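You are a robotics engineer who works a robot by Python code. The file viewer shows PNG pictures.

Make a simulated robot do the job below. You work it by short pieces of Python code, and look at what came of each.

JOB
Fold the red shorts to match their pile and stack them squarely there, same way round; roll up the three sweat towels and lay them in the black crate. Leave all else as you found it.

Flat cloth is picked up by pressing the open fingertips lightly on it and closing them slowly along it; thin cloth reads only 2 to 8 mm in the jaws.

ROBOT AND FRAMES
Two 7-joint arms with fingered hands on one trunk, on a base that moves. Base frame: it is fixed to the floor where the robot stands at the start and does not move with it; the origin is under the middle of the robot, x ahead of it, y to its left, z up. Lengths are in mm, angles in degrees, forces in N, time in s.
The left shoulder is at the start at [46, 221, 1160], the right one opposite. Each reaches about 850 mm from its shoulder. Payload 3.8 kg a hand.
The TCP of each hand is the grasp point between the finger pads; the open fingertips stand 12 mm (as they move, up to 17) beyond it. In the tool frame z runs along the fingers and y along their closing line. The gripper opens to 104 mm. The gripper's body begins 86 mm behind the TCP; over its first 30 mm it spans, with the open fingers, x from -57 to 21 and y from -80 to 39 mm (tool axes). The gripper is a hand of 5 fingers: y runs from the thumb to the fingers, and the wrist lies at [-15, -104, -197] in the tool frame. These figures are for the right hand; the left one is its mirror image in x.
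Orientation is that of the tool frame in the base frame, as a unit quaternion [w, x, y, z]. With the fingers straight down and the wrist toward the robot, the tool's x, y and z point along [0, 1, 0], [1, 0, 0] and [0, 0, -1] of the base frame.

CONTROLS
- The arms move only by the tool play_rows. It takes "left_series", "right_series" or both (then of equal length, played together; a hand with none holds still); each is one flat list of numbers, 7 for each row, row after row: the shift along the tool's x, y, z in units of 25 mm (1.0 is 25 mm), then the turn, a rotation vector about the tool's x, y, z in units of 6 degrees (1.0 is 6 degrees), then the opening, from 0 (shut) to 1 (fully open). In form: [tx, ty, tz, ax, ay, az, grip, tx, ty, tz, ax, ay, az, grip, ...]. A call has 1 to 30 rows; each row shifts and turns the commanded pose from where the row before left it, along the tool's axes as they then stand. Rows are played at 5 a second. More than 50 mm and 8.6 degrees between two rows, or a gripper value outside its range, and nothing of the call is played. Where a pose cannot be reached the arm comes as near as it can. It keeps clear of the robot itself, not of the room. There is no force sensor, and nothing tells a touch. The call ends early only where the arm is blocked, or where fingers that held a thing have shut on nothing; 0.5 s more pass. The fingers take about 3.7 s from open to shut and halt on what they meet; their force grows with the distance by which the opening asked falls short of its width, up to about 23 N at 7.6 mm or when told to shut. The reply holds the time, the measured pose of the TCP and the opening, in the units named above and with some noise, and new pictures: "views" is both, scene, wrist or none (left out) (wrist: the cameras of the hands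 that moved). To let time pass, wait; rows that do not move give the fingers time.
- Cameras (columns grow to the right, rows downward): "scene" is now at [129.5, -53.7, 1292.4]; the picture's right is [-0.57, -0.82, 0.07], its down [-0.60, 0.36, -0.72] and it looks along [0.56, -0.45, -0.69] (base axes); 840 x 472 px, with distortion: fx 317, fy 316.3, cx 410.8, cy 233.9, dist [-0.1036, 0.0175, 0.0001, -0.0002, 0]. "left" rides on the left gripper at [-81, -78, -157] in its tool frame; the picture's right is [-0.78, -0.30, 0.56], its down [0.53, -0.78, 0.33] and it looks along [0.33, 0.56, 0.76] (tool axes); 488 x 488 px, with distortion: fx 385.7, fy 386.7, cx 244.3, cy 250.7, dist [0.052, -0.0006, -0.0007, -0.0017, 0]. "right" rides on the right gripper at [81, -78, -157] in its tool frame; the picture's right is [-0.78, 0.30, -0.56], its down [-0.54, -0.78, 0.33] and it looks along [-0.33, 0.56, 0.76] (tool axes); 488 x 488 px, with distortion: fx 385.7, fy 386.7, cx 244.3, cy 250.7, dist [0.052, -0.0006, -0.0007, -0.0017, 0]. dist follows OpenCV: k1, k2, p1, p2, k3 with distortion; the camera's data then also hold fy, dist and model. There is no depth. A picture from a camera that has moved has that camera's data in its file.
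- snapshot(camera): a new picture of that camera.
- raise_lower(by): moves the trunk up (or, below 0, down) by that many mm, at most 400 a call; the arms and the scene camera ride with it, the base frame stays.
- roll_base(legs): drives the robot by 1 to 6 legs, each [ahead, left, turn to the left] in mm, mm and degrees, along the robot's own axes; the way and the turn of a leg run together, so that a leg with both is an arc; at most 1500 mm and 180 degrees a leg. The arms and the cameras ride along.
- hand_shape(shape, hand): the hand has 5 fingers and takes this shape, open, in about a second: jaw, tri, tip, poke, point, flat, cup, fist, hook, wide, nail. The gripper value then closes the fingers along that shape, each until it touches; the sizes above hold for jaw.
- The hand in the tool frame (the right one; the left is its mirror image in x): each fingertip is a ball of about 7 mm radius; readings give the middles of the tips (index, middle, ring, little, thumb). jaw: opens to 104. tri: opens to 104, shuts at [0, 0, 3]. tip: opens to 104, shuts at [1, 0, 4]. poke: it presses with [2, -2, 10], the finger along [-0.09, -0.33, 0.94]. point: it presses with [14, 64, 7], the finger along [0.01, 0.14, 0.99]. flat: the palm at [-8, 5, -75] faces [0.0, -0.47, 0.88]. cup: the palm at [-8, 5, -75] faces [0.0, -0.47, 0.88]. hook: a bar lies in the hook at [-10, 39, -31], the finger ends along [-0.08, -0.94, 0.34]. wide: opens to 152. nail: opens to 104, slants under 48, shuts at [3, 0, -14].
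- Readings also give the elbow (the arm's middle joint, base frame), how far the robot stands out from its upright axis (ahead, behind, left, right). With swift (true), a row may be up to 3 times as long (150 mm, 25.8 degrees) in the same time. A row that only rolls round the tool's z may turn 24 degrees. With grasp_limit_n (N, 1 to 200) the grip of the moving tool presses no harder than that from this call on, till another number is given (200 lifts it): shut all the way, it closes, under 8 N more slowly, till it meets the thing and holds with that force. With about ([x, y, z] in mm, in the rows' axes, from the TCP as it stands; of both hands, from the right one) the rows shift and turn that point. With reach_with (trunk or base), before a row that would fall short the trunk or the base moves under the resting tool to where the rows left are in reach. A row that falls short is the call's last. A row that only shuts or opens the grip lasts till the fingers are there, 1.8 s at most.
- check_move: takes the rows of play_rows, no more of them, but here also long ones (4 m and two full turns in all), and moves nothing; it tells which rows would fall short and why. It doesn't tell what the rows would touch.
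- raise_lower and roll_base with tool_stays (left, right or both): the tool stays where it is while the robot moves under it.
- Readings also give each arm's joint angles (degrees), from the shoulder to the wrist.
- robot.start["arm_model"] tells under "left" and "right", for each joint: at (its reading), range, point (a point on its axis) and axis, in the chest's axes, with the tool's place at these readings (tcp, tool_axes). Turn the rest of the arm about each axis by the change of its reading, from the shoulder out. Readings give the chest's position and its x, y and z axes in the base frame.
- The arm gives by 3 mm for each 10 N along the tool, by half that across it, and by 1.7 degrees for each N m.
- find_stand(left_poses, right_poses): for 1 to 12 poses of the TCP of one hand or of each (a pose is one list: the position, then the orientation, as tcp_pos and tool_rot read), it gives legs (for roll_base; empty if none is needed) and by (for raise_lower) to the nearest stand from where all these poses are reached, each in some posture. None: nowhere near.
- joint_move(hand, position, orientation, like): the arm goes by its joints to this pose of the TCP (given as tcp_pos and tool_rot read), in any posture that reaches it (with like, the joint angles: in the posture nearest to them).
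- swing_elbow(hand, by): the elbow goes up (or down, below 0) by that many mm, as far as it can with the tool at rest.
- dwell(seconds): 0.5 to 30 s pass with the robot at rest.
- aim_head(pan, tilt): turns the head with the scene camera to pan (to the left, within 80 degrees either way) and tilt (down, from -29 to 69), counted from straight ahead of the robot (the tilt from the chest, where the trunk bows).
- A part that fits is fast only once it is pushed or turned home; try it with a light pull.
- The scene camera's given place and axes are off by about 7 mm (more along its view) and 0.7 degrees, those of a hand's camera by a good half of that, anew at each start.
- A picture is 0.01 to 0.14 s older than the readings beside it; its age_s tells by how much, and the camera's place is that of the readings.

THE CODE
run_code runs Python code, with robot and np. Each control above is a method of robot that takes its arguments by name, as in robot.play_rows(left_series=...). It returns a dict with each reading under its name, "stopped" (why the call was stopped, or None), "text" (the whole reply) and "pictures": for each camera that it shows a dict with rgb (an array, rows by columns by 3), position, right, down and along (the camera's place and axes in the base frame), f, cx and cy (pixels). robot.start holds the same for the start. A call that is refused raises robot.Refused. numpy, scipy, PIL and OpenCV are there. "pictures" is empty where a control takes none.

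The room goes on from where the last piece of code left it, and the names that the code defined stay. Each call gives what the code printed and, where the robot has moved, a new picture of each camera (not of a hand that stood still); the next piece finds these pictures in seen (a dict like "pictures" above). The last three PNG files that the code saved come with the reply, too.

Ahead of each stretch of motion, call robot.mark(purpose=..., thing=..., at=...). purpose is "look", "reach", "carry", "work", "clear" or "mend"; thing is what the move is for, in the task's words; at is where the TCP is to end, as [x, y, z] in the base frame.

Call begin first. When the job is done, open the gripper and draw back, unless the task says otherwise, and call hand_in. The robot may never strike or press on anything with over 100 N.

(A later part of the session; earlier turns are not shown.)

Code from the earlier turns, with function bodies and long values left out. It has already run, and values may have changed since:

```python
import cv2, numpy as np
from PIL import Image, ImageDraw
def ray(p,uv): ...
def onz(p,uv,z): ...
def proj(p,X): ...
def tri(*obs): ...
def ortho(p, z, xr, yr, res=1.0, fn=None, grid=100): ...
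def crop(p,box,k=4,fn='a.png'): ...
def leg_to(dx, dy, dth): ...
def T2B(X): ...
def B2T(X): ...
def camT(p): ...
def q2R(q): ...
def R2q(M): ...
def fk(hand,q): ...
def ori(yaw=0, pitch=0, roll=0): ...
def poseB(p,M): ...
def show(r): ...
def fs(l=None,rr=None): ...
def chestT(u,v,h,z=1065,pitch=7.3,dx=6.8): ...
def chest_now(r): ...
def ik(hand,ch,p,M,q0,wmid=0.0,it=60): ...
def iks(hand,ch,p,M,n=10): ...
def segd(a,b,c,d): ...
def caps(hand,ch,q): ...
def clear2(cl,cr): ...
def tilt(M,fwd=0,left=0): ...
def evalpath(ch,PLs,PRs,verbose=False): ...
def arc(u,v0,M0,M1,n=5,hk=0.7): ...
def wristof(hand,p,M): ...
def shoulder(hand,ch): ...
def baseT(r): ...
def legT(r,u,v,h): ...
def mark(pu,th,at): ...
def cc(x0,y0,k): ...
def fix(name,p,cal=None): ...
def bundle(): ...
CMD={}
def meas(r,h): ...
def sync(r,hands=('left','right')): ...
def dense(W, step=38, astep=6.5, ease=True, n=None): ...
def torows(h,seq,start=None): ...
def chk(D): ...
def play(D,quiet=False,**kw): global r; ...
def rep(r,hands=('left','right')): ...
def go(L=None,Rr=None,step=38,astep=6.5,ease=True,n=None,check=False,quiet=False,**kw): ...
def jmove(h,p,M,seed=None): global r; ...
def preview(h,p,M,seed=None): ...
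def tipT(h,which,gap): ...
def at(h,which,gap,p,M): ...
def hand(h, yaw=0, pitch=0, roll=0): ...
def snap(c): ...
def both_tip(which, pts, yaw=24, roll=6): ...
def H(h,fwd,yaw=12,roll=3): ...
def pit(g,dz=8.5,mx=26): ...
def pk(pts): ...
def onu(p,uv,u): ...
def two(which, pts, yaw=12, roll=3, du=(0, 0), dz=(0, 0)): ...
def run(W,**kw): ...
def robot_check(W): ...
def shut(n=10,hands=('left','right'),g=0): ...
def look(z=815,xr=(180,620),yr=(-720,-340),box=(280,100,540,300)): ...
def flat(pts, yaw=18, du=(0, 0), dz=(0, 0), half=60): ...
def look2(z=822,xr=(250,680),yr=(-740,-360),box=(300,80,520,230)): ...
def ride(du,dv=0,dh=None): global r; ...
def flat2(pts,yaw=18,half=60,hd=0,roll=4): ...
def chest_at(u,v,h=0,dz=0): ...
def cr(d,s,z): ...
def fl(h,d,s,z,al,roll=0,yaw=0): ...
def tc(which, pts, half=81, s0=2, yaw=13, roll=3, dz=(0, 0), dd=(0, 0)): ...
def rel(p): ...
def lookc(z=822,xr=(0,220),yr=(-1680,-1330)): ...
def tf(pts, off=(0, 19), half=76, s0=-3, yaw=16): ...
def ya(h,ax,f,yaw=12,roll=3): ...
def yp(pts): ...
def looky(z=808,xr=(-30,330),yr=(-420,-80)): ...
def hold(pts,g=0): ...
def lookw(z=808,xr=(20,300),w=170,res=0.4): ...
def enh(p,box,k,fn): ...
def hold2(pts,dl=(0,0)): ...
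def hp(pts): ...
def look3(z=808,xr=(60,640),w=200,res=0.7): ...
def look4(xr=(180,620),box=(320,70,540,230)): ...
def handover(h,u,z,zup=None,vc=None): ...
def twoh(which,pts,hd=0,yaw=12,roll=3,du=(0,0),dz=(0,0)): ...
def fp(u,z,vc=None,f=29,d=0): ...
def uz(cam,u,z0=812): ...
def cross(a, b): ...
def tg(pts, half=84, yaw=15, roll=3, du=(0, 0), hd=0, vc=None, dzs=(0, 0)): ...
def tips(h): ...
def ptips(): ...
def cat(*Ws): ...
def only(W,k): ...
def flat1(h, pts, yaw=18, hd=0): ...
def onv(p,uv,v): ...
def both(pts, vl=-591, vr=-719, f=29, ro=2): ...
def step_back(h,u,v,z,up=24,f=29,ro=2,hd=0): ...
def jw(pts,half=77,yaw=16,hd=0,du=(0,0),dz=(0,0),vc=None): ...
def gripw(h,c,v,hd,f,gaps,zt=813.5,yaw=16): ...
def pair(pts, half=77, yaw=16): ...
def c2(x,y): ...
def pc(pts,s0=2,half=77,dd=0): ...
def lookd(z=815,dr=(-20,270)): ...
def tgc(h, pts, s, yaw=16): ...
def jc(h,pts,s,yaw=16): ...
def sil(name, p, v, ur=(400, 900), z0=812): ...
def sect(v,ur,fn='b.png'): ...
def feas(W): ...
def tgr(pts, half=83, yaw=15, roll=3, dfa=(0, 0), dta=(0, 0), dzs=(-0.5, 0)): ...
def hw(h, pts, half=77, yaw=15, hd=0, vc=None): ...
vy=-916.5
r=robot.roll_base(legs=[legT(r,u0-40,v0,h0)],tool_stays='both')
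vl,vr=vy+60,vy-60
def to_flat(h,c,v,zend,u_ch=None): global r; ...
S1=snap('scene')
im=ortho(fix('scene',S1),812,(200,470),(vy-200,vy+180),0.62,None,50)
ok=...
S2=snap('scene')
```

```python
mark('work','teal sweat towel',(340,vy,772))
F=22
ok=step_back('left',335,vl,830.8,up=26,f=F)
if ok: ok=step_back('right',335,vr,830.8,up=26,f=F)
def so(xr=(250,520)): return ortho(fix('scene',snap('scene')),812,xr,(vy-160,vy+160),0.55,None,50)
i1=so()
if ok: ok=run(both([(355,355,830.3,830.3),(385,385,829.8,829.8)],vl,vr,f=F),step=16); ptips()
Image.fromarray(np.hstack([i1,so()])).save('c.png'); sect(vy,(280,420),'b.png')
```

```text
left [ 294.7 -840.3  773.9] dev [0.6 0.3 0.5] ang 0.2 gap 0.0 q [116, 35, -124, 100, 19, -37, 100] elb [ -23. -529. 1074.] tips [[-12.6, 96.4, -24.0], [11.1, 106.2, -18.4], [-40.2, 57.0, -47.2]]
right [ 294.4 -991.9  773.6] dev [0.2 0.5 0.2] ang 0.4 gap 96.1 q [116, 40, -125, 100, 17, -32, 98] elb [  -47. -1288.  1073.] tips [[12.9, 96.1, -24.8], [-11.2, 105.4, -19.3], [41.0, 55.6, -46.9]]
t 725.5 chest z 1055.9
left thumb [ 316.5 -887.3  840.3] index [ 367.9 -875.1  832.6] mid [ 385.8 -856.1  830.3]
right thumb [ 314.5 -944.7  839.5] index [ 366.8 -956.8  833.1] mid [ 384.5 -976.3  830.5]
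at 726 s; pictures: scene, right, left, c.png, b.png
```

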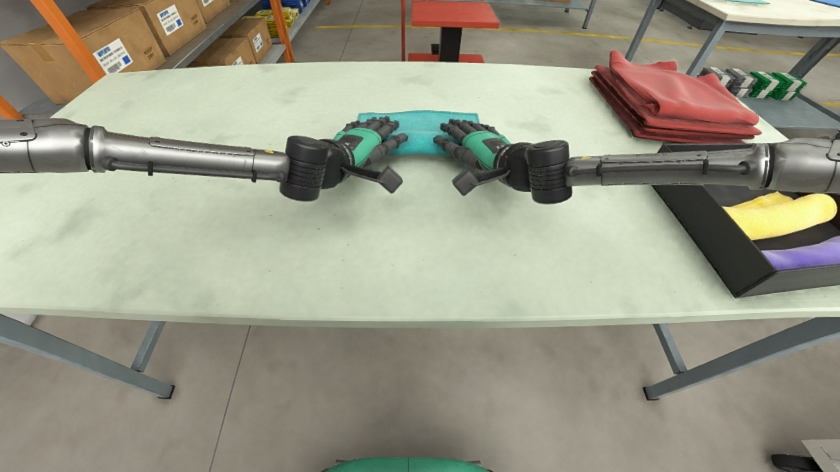

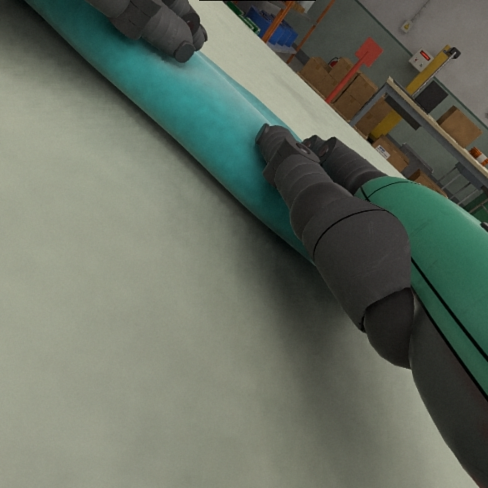

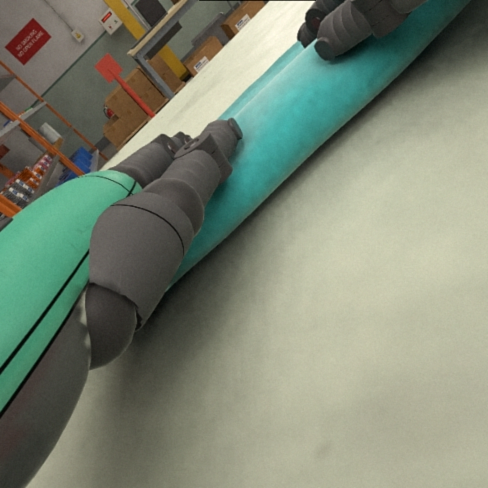

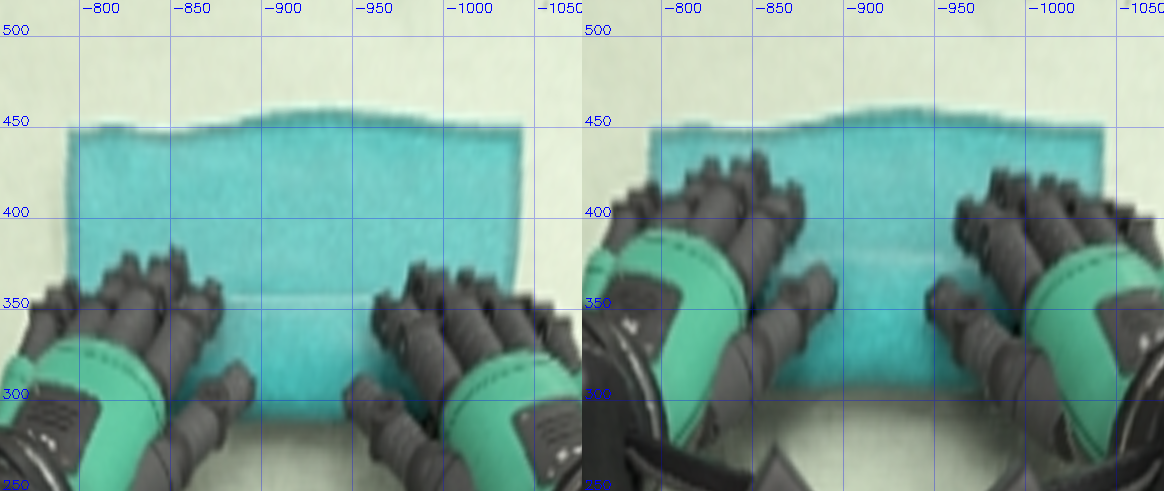

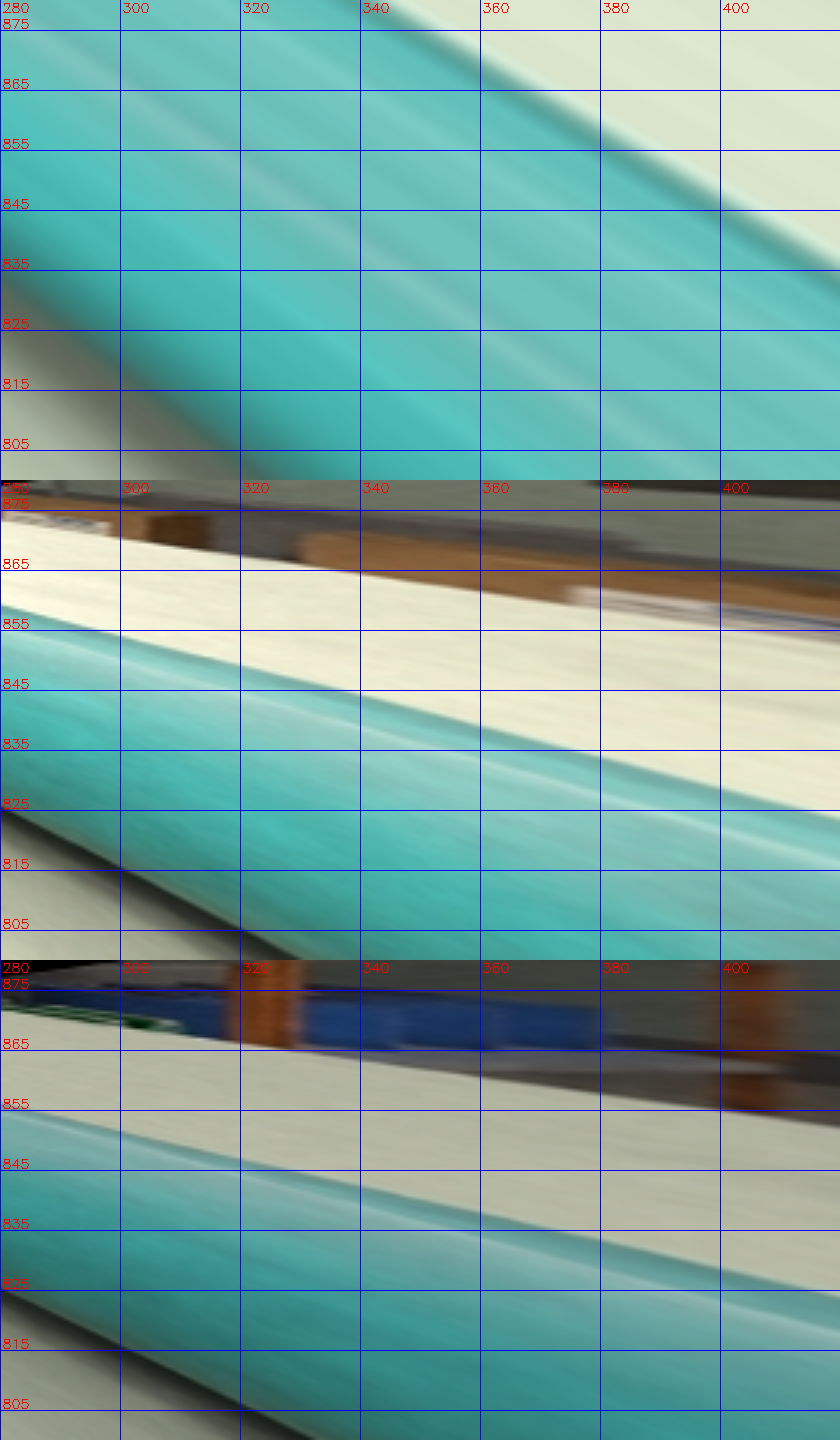

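```python
i1=so()
ok=run(both([(405,405,829.3,829.3),(428,428,828.6,828.6)],vl,vr,f=F),step=16); ptips()
Image.fromarray(np.hstack([i1,so()])).save('c.png'); sect(vy,(300,440),'b.png')
```

```text
left [ 337.5 -840.5  771.8] dev [ 0.3  0.1 -0.4] ang 0.4 gap 0.0 q [114, 30, -123, 88, 23, -31, 97] elb [ -12. -551. 1069.] tips [[-12.6, 96.4, -24.0], [11.1, 106.2, -18.4], [-40.2, 57.0, -47.2]]
right [ 337.1 -992.4  772. ] dev [-0.   0.  -0.2] ang 0.4 gap 96.1 q [115, 34, -126, 89, 21, -25, 97] elb [  -31. -1263.  1072.] tips [[12.9, 96.1, -24.8], [-11.2, 105.4, -19.3], [41.0, 55.6, -46.9]]
t 727.1 chest z 1056.7
left thumb [ 359.5 -887.7  838. ] index [ 410.9 -875.5  830.2] mid [ 428.8 -856.4  827.9]
right thumb [ 357.3 -945.3  837.9] index [ 409.6 -957.3  831.4] mid [ 427.3 -976.8  828.8]
at 727 s; pictures: scene, right, left, c.png, b.png
```

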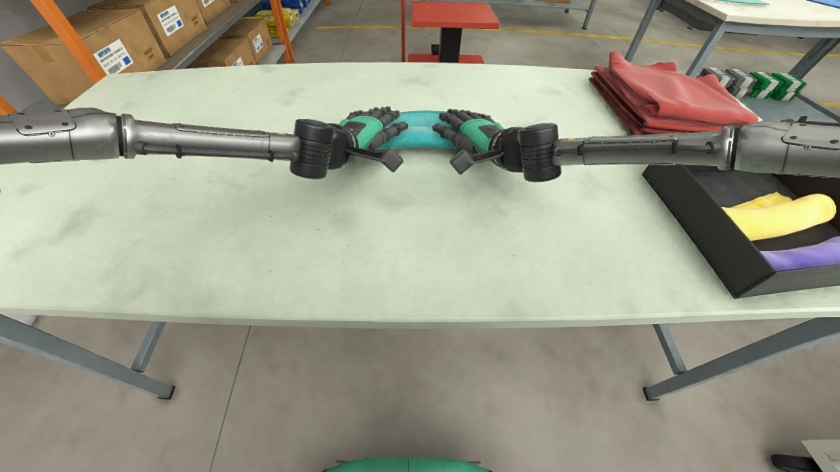

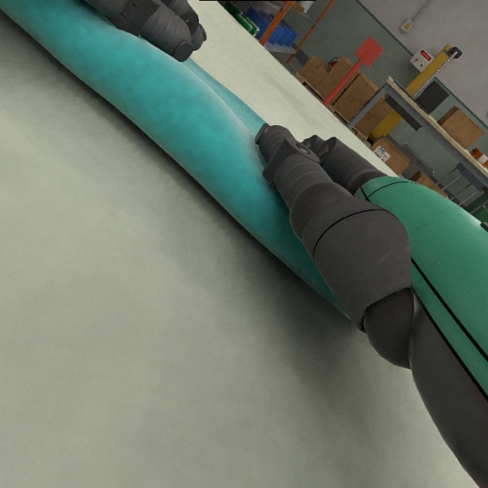

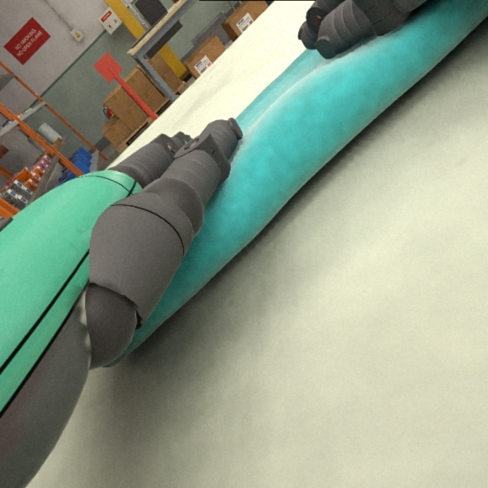

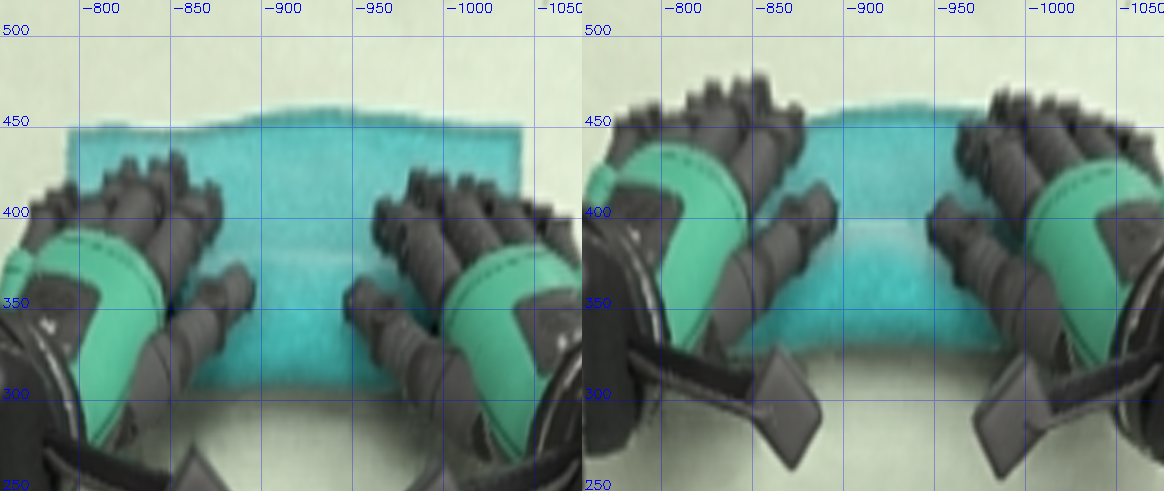

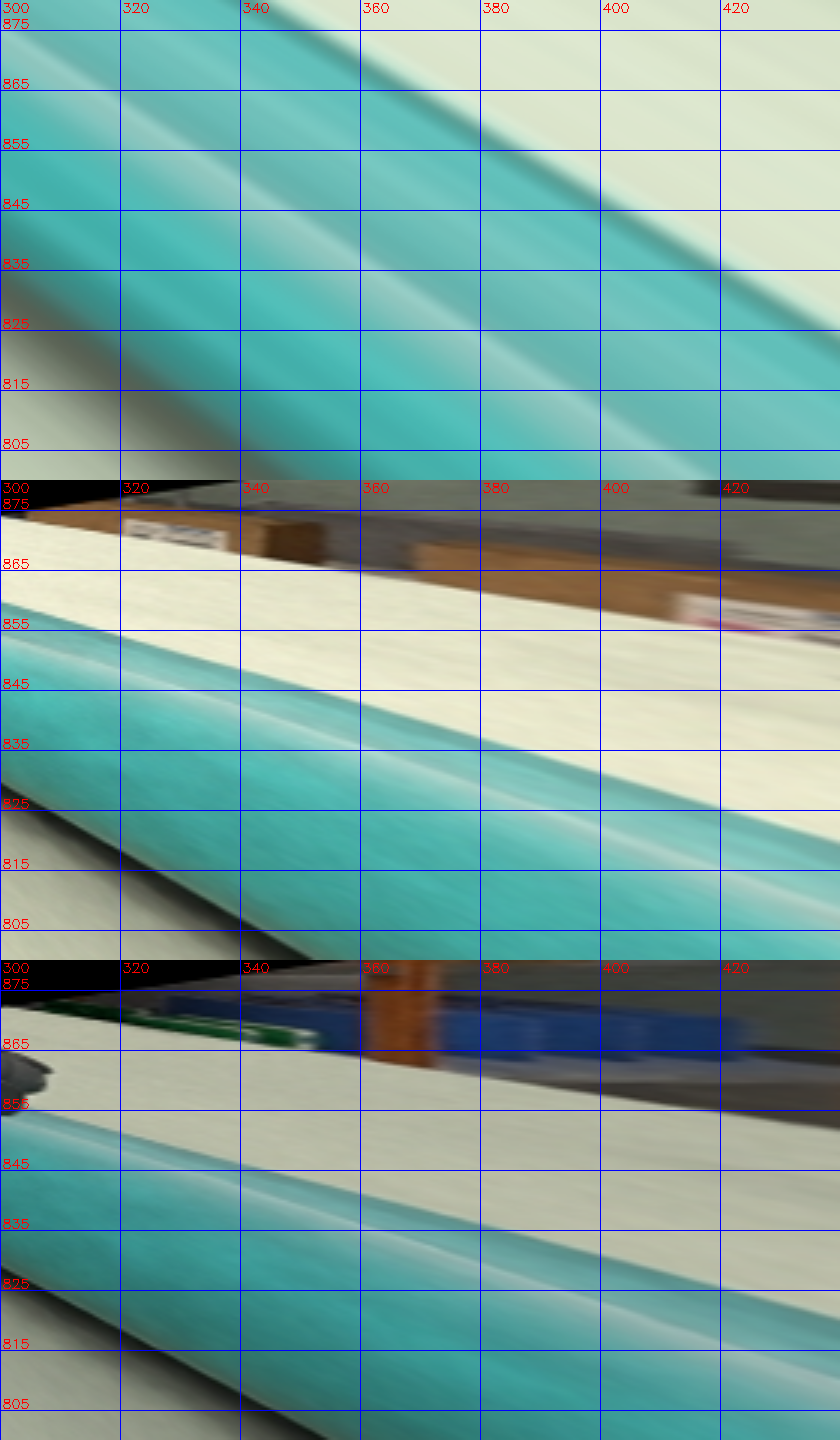

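```python
mark('work','teal sweat towel',(330,vy,774))
ok=step_back('left',368,vl,831.8,up=27,f=F)
if ok: ok=step_back('right',368,vr,831.8,up=27,f=F)
i1=so()
if ok: ok=run(both([(388,388,831.3,831.3),(418,418,830.6,830.6)],vl,vr,f=F),step=16); ptips()
Image.fromarray(np.hstack([i1,so()])).save('c.png'); sect(vy,(320,460),'b.png')
```

```text
left [ 327.  -840.6  773.9] dev [-0.1  0.  -0.3] ang 0.4 gap 0.0 q [115, 31, -125, 91, 22, -32, 99] elb [ -15. -547. 1075.] tips [[-12.2, 96.3, -24.1], [11.1, 106.2, -18.4], [-40.2, 57.0, -47.2]]
right [ 327.1 -992.2  774.2] dev [0.  0.2 0. ] ang 0.4 gap 0.0 q [114, 37, -122, 92, 21, -27, 93] elb [  -37. -1273.  1066.] tips [[12.8, 95.8, -23.2], [-11.2, 105.4, -19.3], [40.4, 56.8, -46.6]]
t 731.6 chest z 1056.5
left thumb [ 349.  -887.8  840.1] index [ 400.4 -875.1  832.4] mid [ 418.3 -856.4  830. ]
right thumb [ 348.6 -945.2  840.2] index [ 399.9 -957.   832.1] mid [ 417.2 -976.6  831.1]
at 732 s; pictures: scene, right, left, c.png, b.png
```

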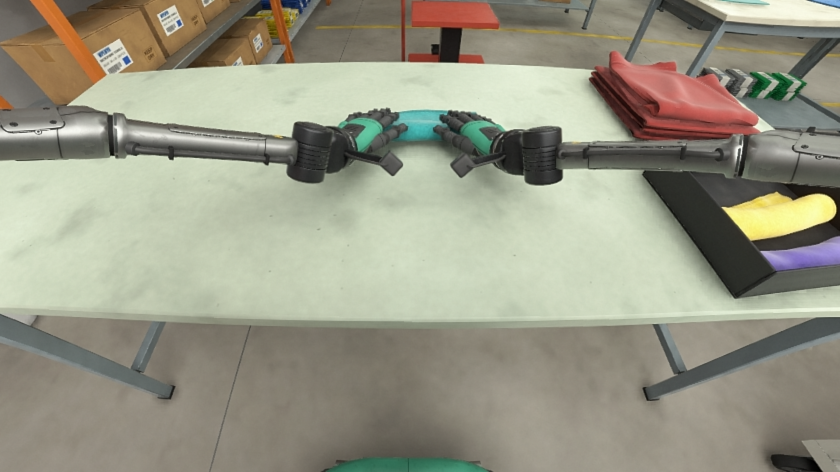

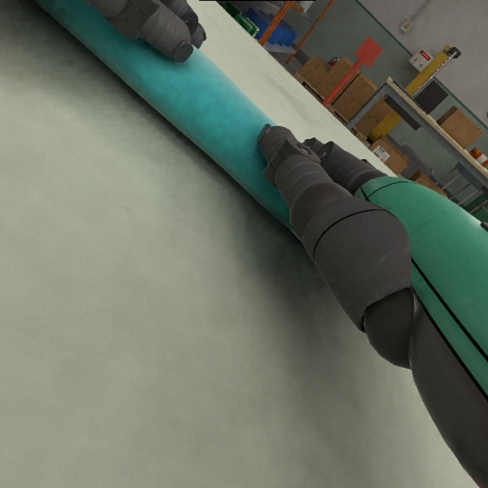

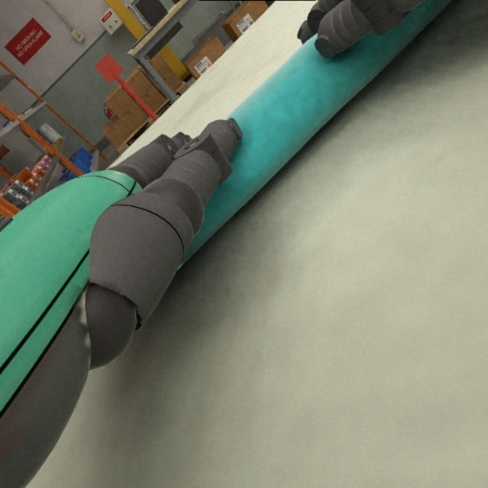

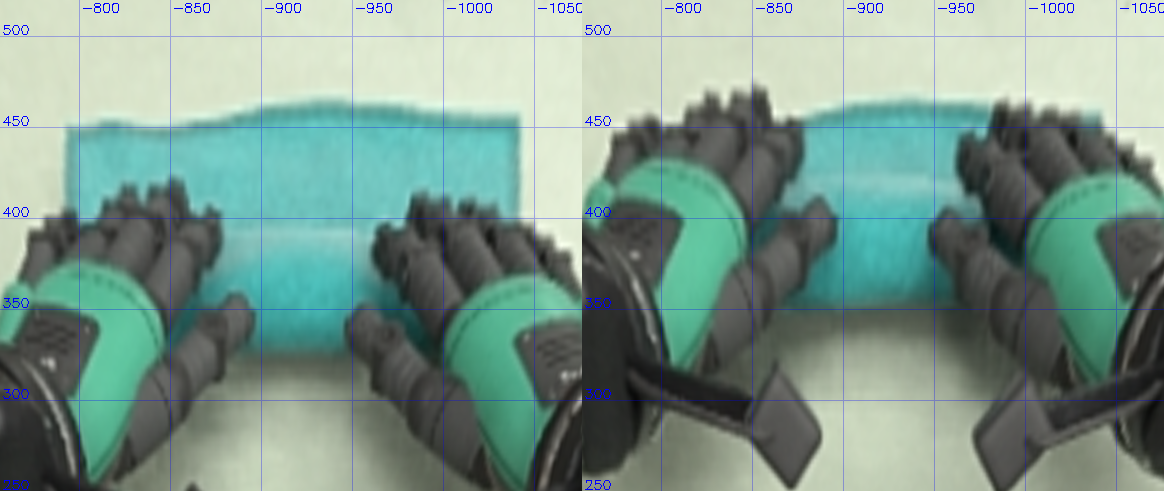

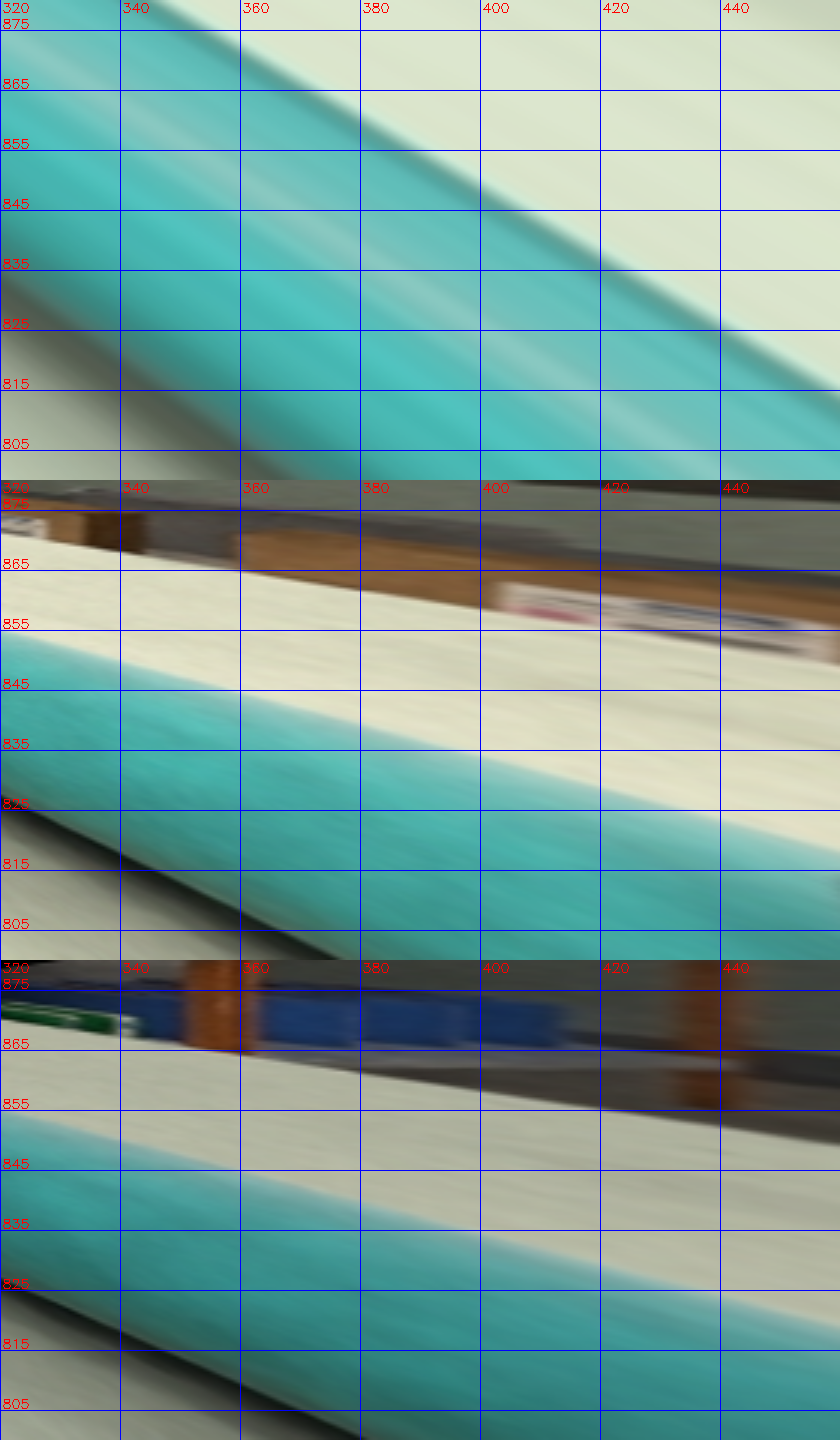

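```python
i1=so((280,550))
ok=run(both([(440,440,830.2,830.2),(465,465,829.8,829.8)],vl,vr,f=F),step=16); ptips()
Image.fromarray(np.hstack([i1,so((280,550))])).save('c.png'); sect(vy,(340,480),'b.png')
```

```text
left [ 374.1 -840.4  774.1] dev [-0.   0.2  0.7] ang 0.2 gap 0.0 q [114, 24, -127, 78, 28, -24, 96] elb [  -2. -577. 1072.] tips [[-12.2, 96.3, -24.1], [11.1, 106.2, -18.4], [-40.2, 57.0, -47.2]]
right [ 373.9 -992.   774.1] dev [-0.2  0.4  0.7] ang 0.5 gap 0.0 q [114, 29, -126, 78, 28, -19, 92] elb [  -18. -1239.  1068.] tips [[12.8, 95.8, -23.2], [-11.2, 105.4, -19.3], [40.6, 56.8, -47.8]]
t 733.2 chest z 1056.2
left thumb [ 395.9 -887.4  840.5] index [ 447.4 -874.8  832.8] mid [ 465.3 -856.2  830.5]
right thumb [ 394.9 -945.   841.3] index [ 446.7 -956.7  831.9] mid [ 464.1 -976.2  831. ]
at 733 s; pictures: scene, right, left, c.png, b.png
```

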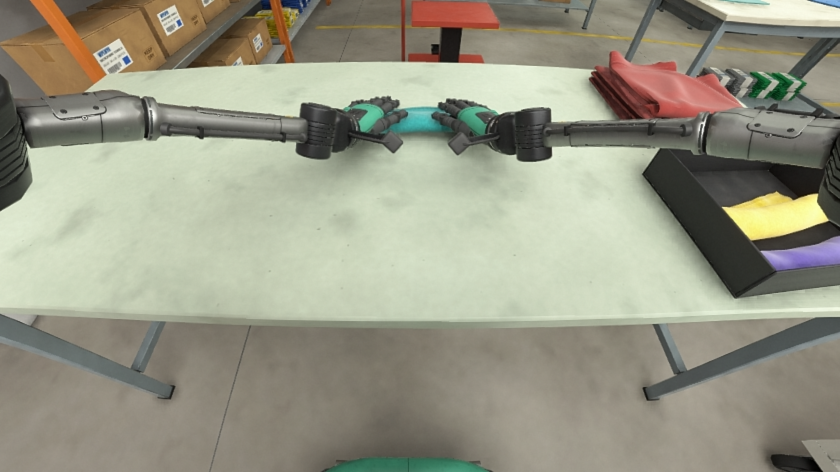

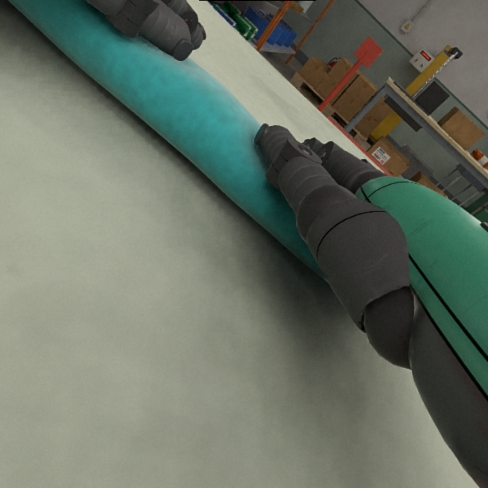

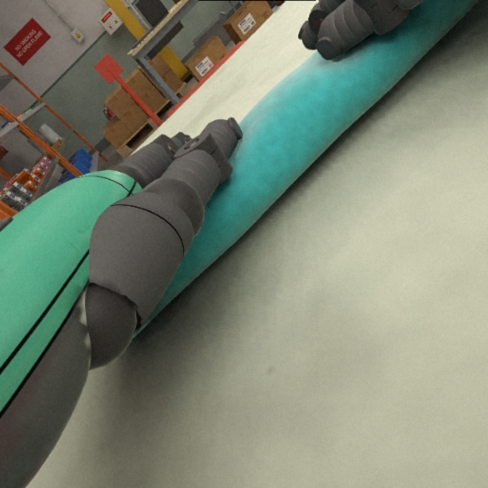

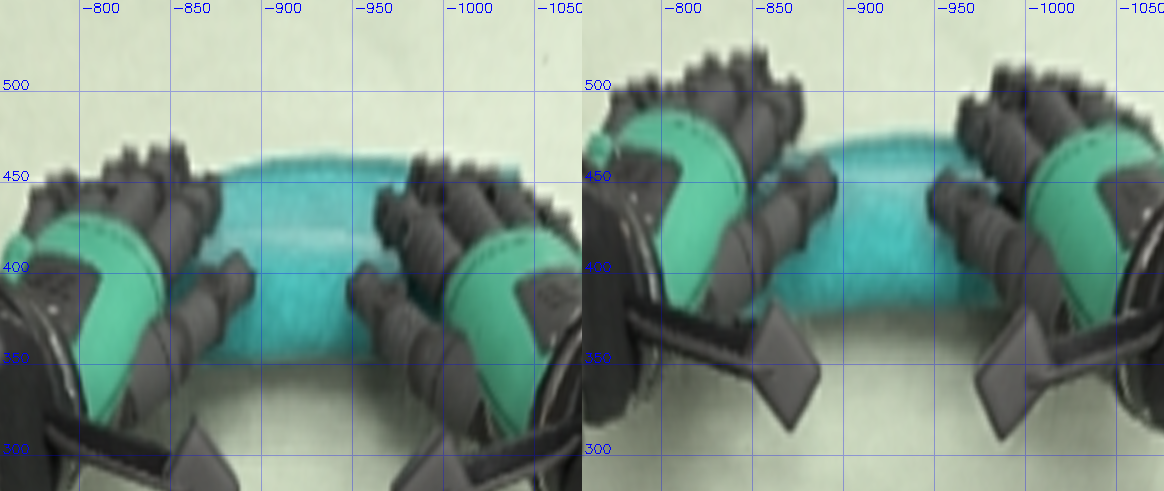

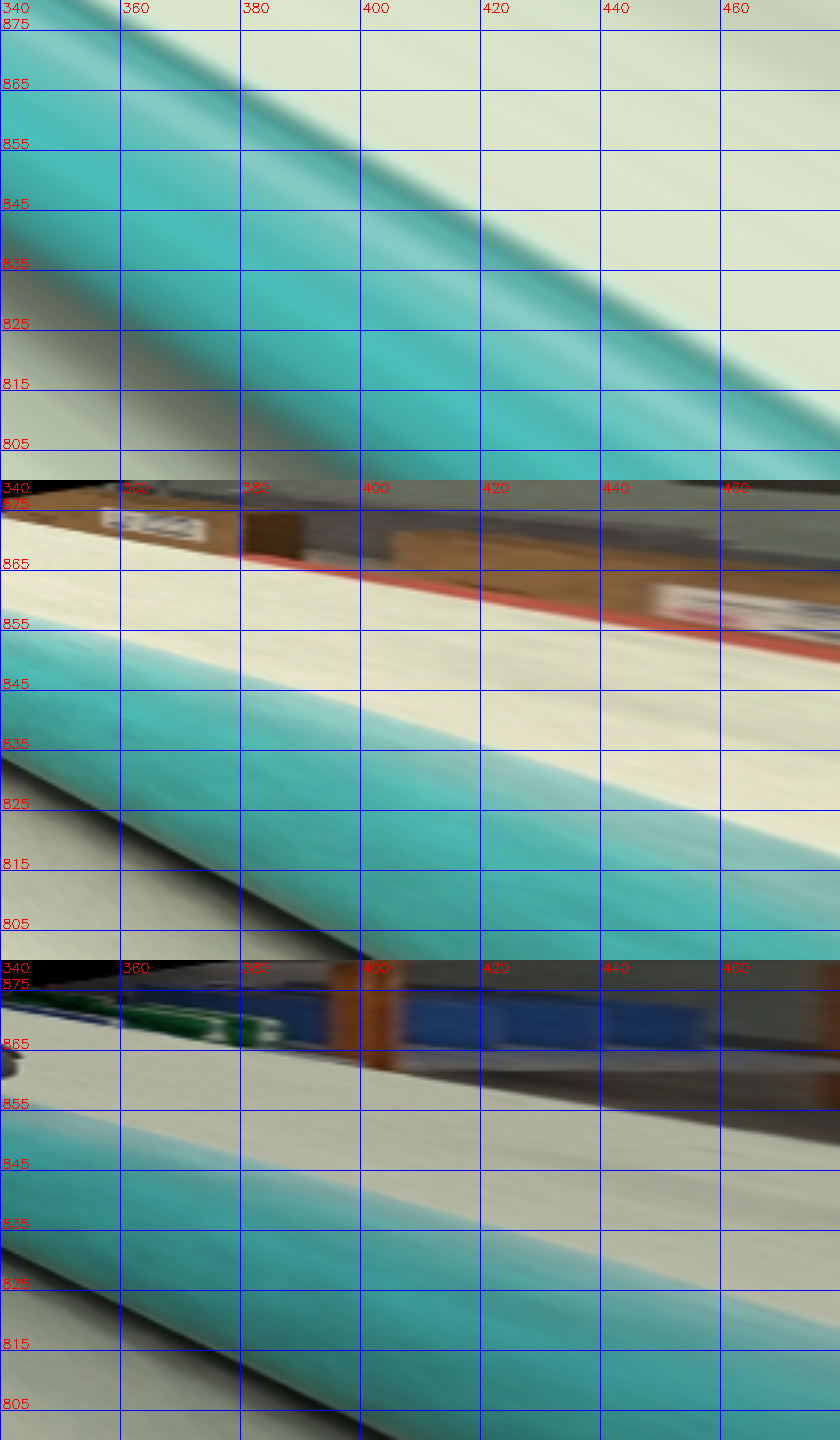

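```python
mark('work','teal sweat towel',(378,vy,780))
F=19
ok=step_back('left',416,vl,832.6,up=27,f=F)
if ok: ok=step_back('right',416,vr,832.6,up=27,f=F)
i1=so((300,570))
if ok: ok=run(both([(436,436,831.4,831.4),(472,472,829.6,829.6)],vl,vr,f=F),step=16); ptips()
Image.fromarray(np.hstack([i1,so((300,570))])).save('c.png'); sect(vy,(360,500),'b.png')
```

```text
left [ 378.3 -839.7  778.1] dev [-0.1 -0.1  0.1] ang 0.2 gap 0.0 q [115, 24, -126, 75, 41, -23, 84] elb [   0. -581. 1074.] tips [[-12.4, 96.3, -23.9], [11.1, 106.2, -18.4], [-40.2, 57.0, -47.2]]
right [ 379.  -993.2  778.2] dev [0.5 0.2 0.2] ang 0.1 gap 0.0 q [115, 27, -126, 75, 43, -19, 78] elb [  -15. -1230.  1075.] tips [[11.4, 96.8, -25.0], [-11.2, 105.4, -19.3], [39.8, 57.1, -47.4]]
t 737.4 chest z 1056.1
left thumb [ 403.2 -887.5  842.9] index [ 454.2 -875.2  832.7] mid [ 472.  -856.4  829.8]
right thumb [ 403.9 -945.5  843. ] index [ 455.2 -958.4  833.8] mid [ 471.7 -976.7  830.5]
at 740 s; pictures: scene, right, left, c.png, b.png
```

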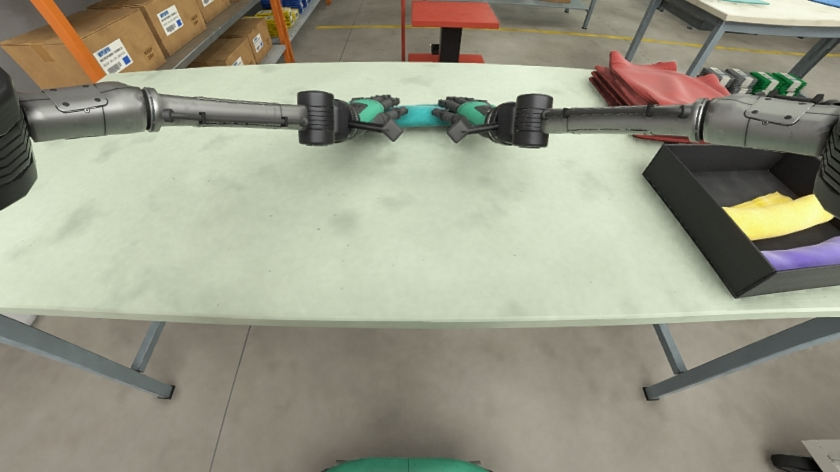

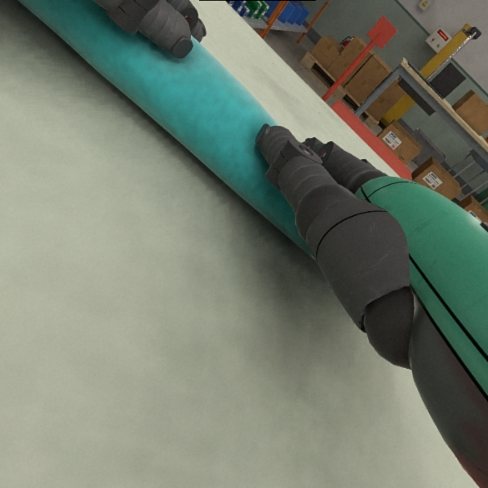

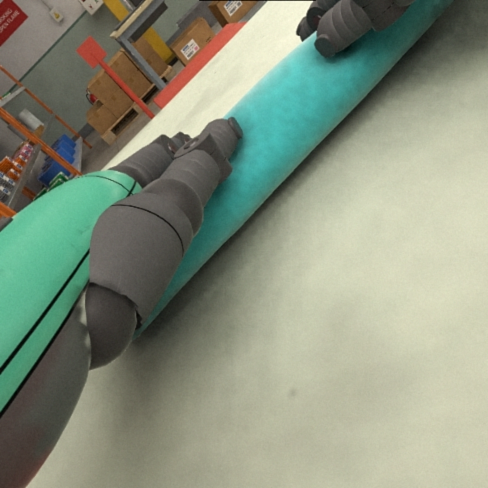

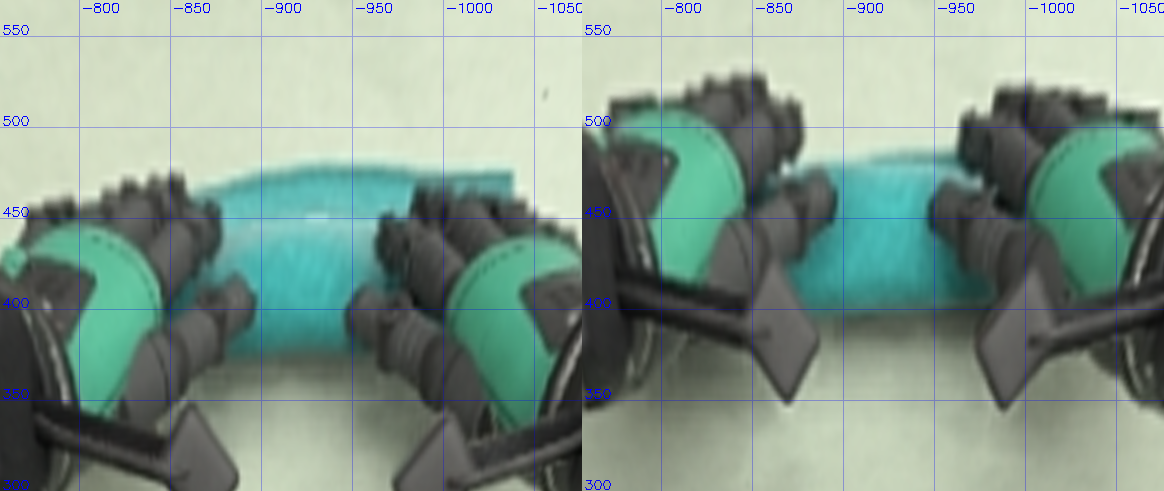

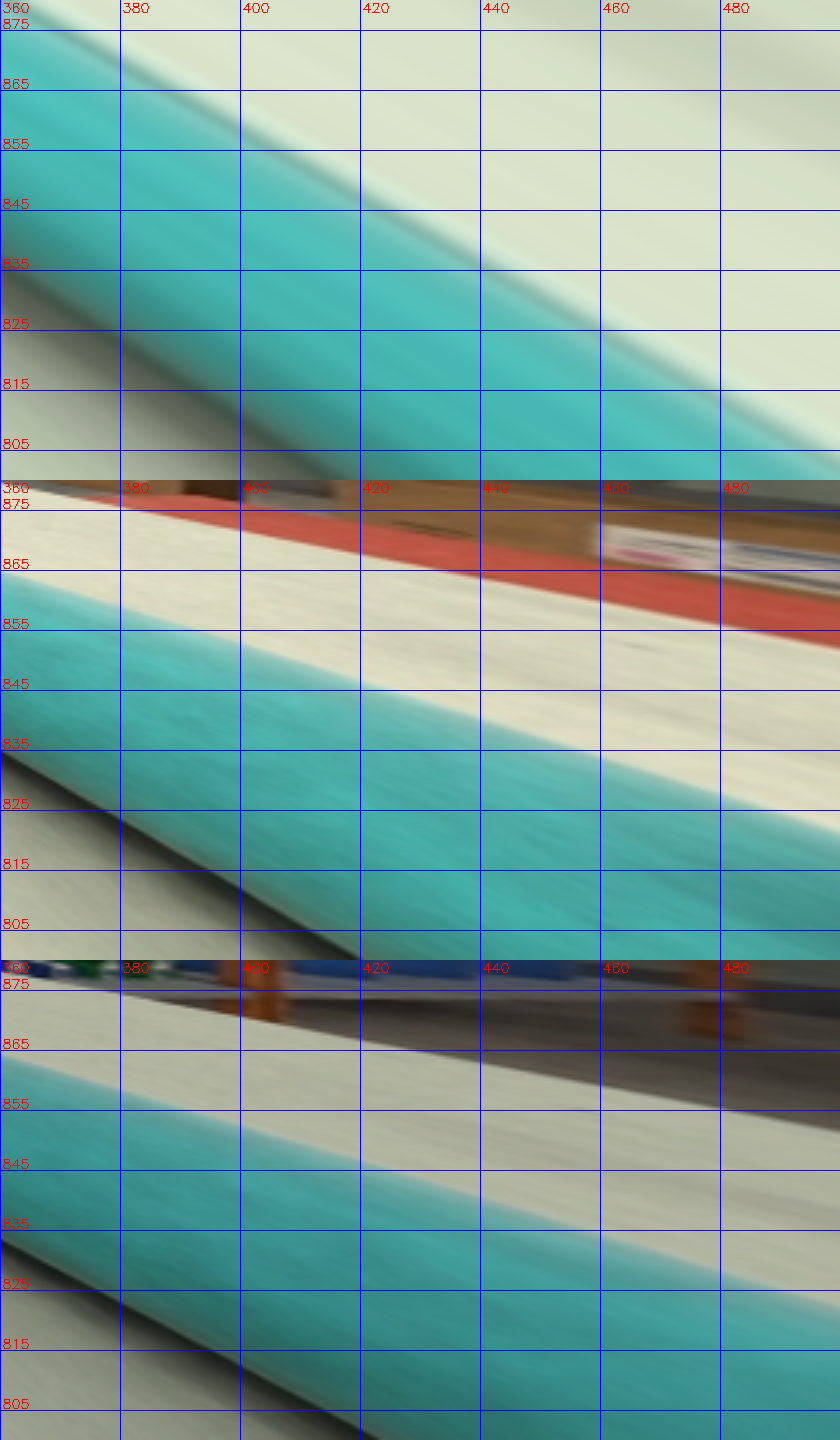

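```python
i1=so((300,570))
ok=run(both([(488,488,828,828),(506,506,826.5,826.5)],vl,vr,f=F),step=14); ptips()
Image.fromarray(np.hstack([i1,so((300,570))])).save('c.png'); sect(vy,(380,520),'b.png')
```

```text
left [ 412.8 -839.1  775.1] dev [0.3 0.5 0.2] ang 0.2 gap 0.0 q [111, 18, -126, 62, 54, -17, 70] elb [   9. -609. 1060.] tips [[-12.4, 96.3, -23.9], [11.1, 106.2, -18.4], [-40.2, 57.0, -47.2]]
right [ 412.7 -993.2  775.3] dev [0.2 0.2 0.4] ang 0.2 gap 0.0 q [113, 20, -128, 62, 61, -13, 63] elb [   -3. -1198.  1065.] tips [[11.4, 96.8, -25.0], [-11.2, 105.4, -19.3], [41.3, 57.0, -47.7]]
t 747.0 chest z 1057.2
left thumb [ 437.6 -886.8  839.9] index [ 488.7 -874.6  829.7] mid [ 506.5 -855.8  826.8]
right thumb [ 437.1 -944.4  840.5] index [ 489.1 -958.6  830.8] mid [ 505.5 -976.9  827.4]
at 747 s; pictures: scene, right, left, c.png, b.png
```

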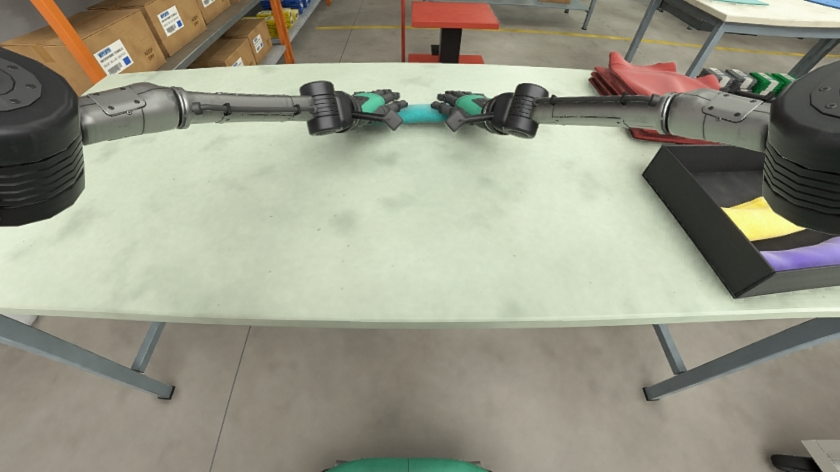

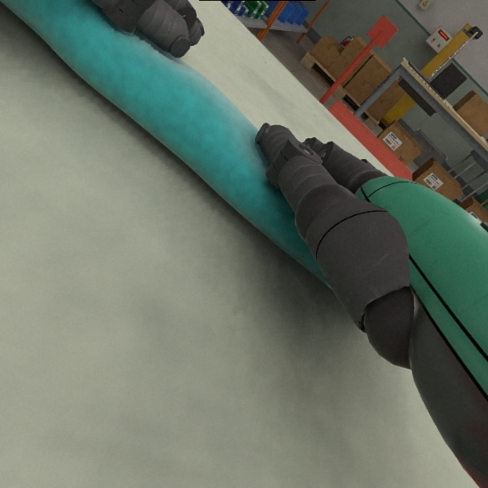

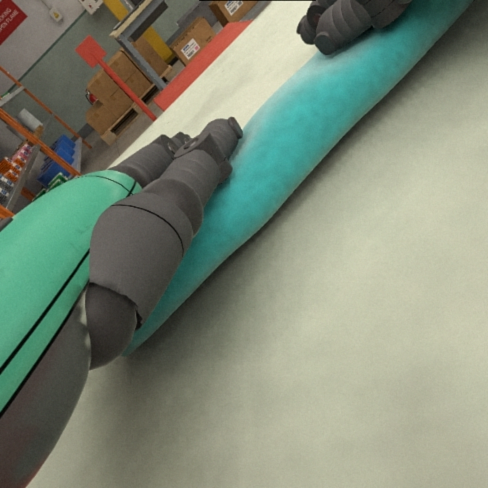

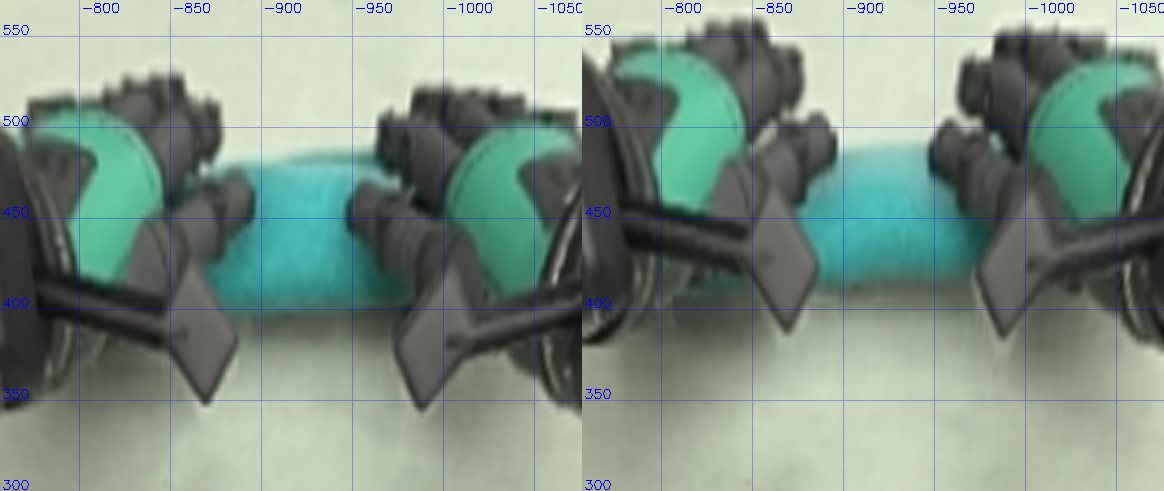

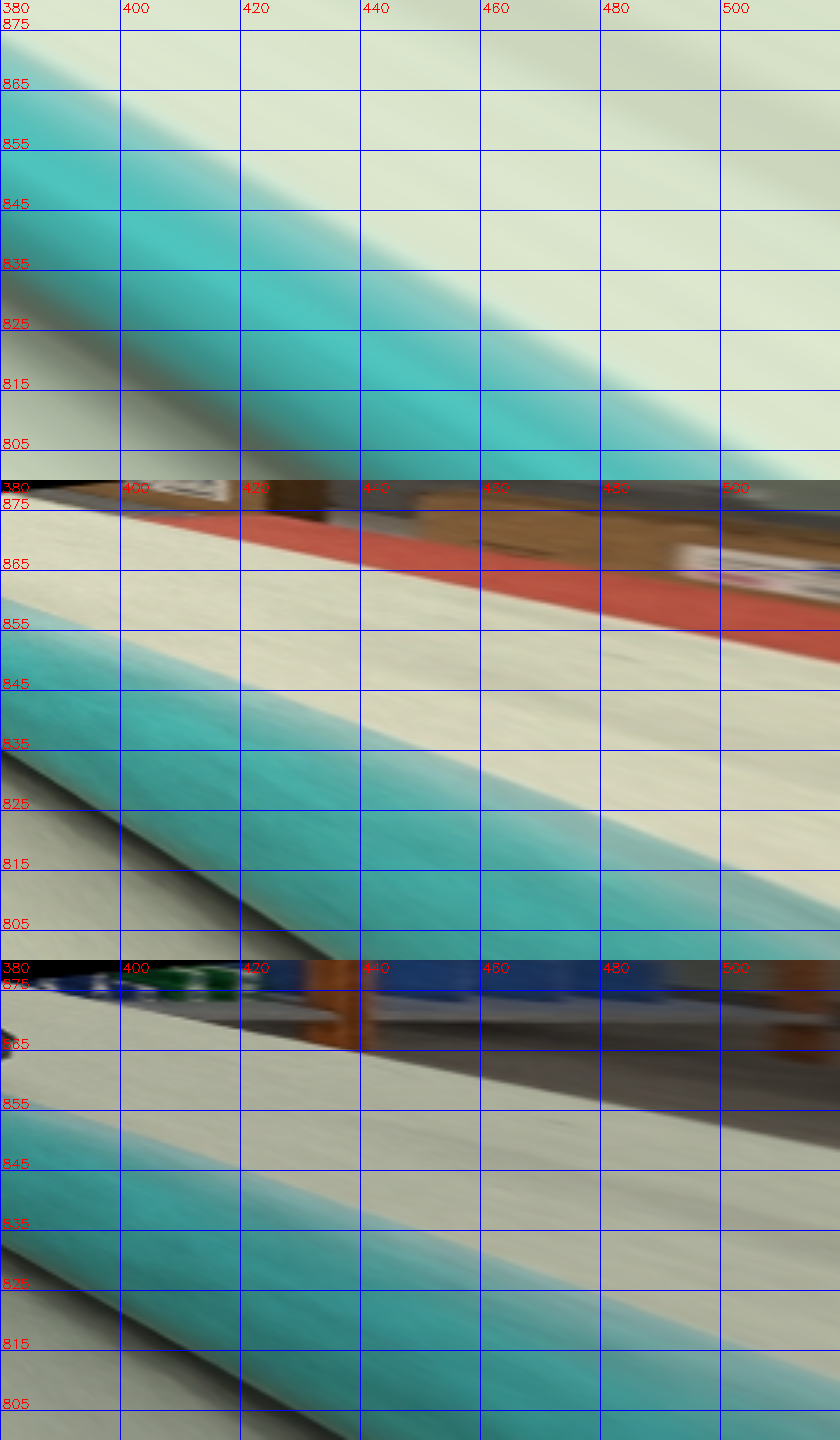

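```python
mark('work','teal sweat towel',(412,vy,775))
old={h:CMD[h] for h in CMD}
u0,v0,h0=baseT(r)
r=robot.roll_base(legs=[legT(r,u0+105,v0,h0)],tool_stays='both'); print(r['stopped'],np.round(baseT(r),1)); sync(r); rep(r); ptips()
Image.fromarray(so((300,570))).save('c.png'); sect(vy,(380,520),'b.png')
```

```text
None [-260.5 -892.1   -0.9]
left [ 412.1 -839.9  774.3] dev [0. 0. 0.] ang 0.0 gap 0.0 q [112, 35, -118, 95, 28, -35, 88] elb [  82. -530. 1061.] tips [[-12.4, 96.3, -23.9], [11.1, 106.2, -18.4], [-40.2, 57.0, -47.2]]
right [ 412.7 -994.1  774.8] dev [0. 0. 0.] ang 0.0 gap 0.0 q [110, 40, -116, 96, 30, -32, 81] elb [   58. -1288.  1054.] tips [[11.4, 96.8, -25.0], [-11.2, 105.4, -19.3], [41.3, 57.0, -47.7]]
t 750.2 chest z 1056.2
left thumb [ 436.9 -887.6  839.1] index [ 487.9 -875.3  829. ] mid [ 505.8 -856.4  826.2]
right thumb [ 437.3 -945.3  839.9] index [ 489.2 -959.7  830.4] mid [ 505.6 -978.1  827.1]
at 750 s; pictures: scene, c.png, b.png
```

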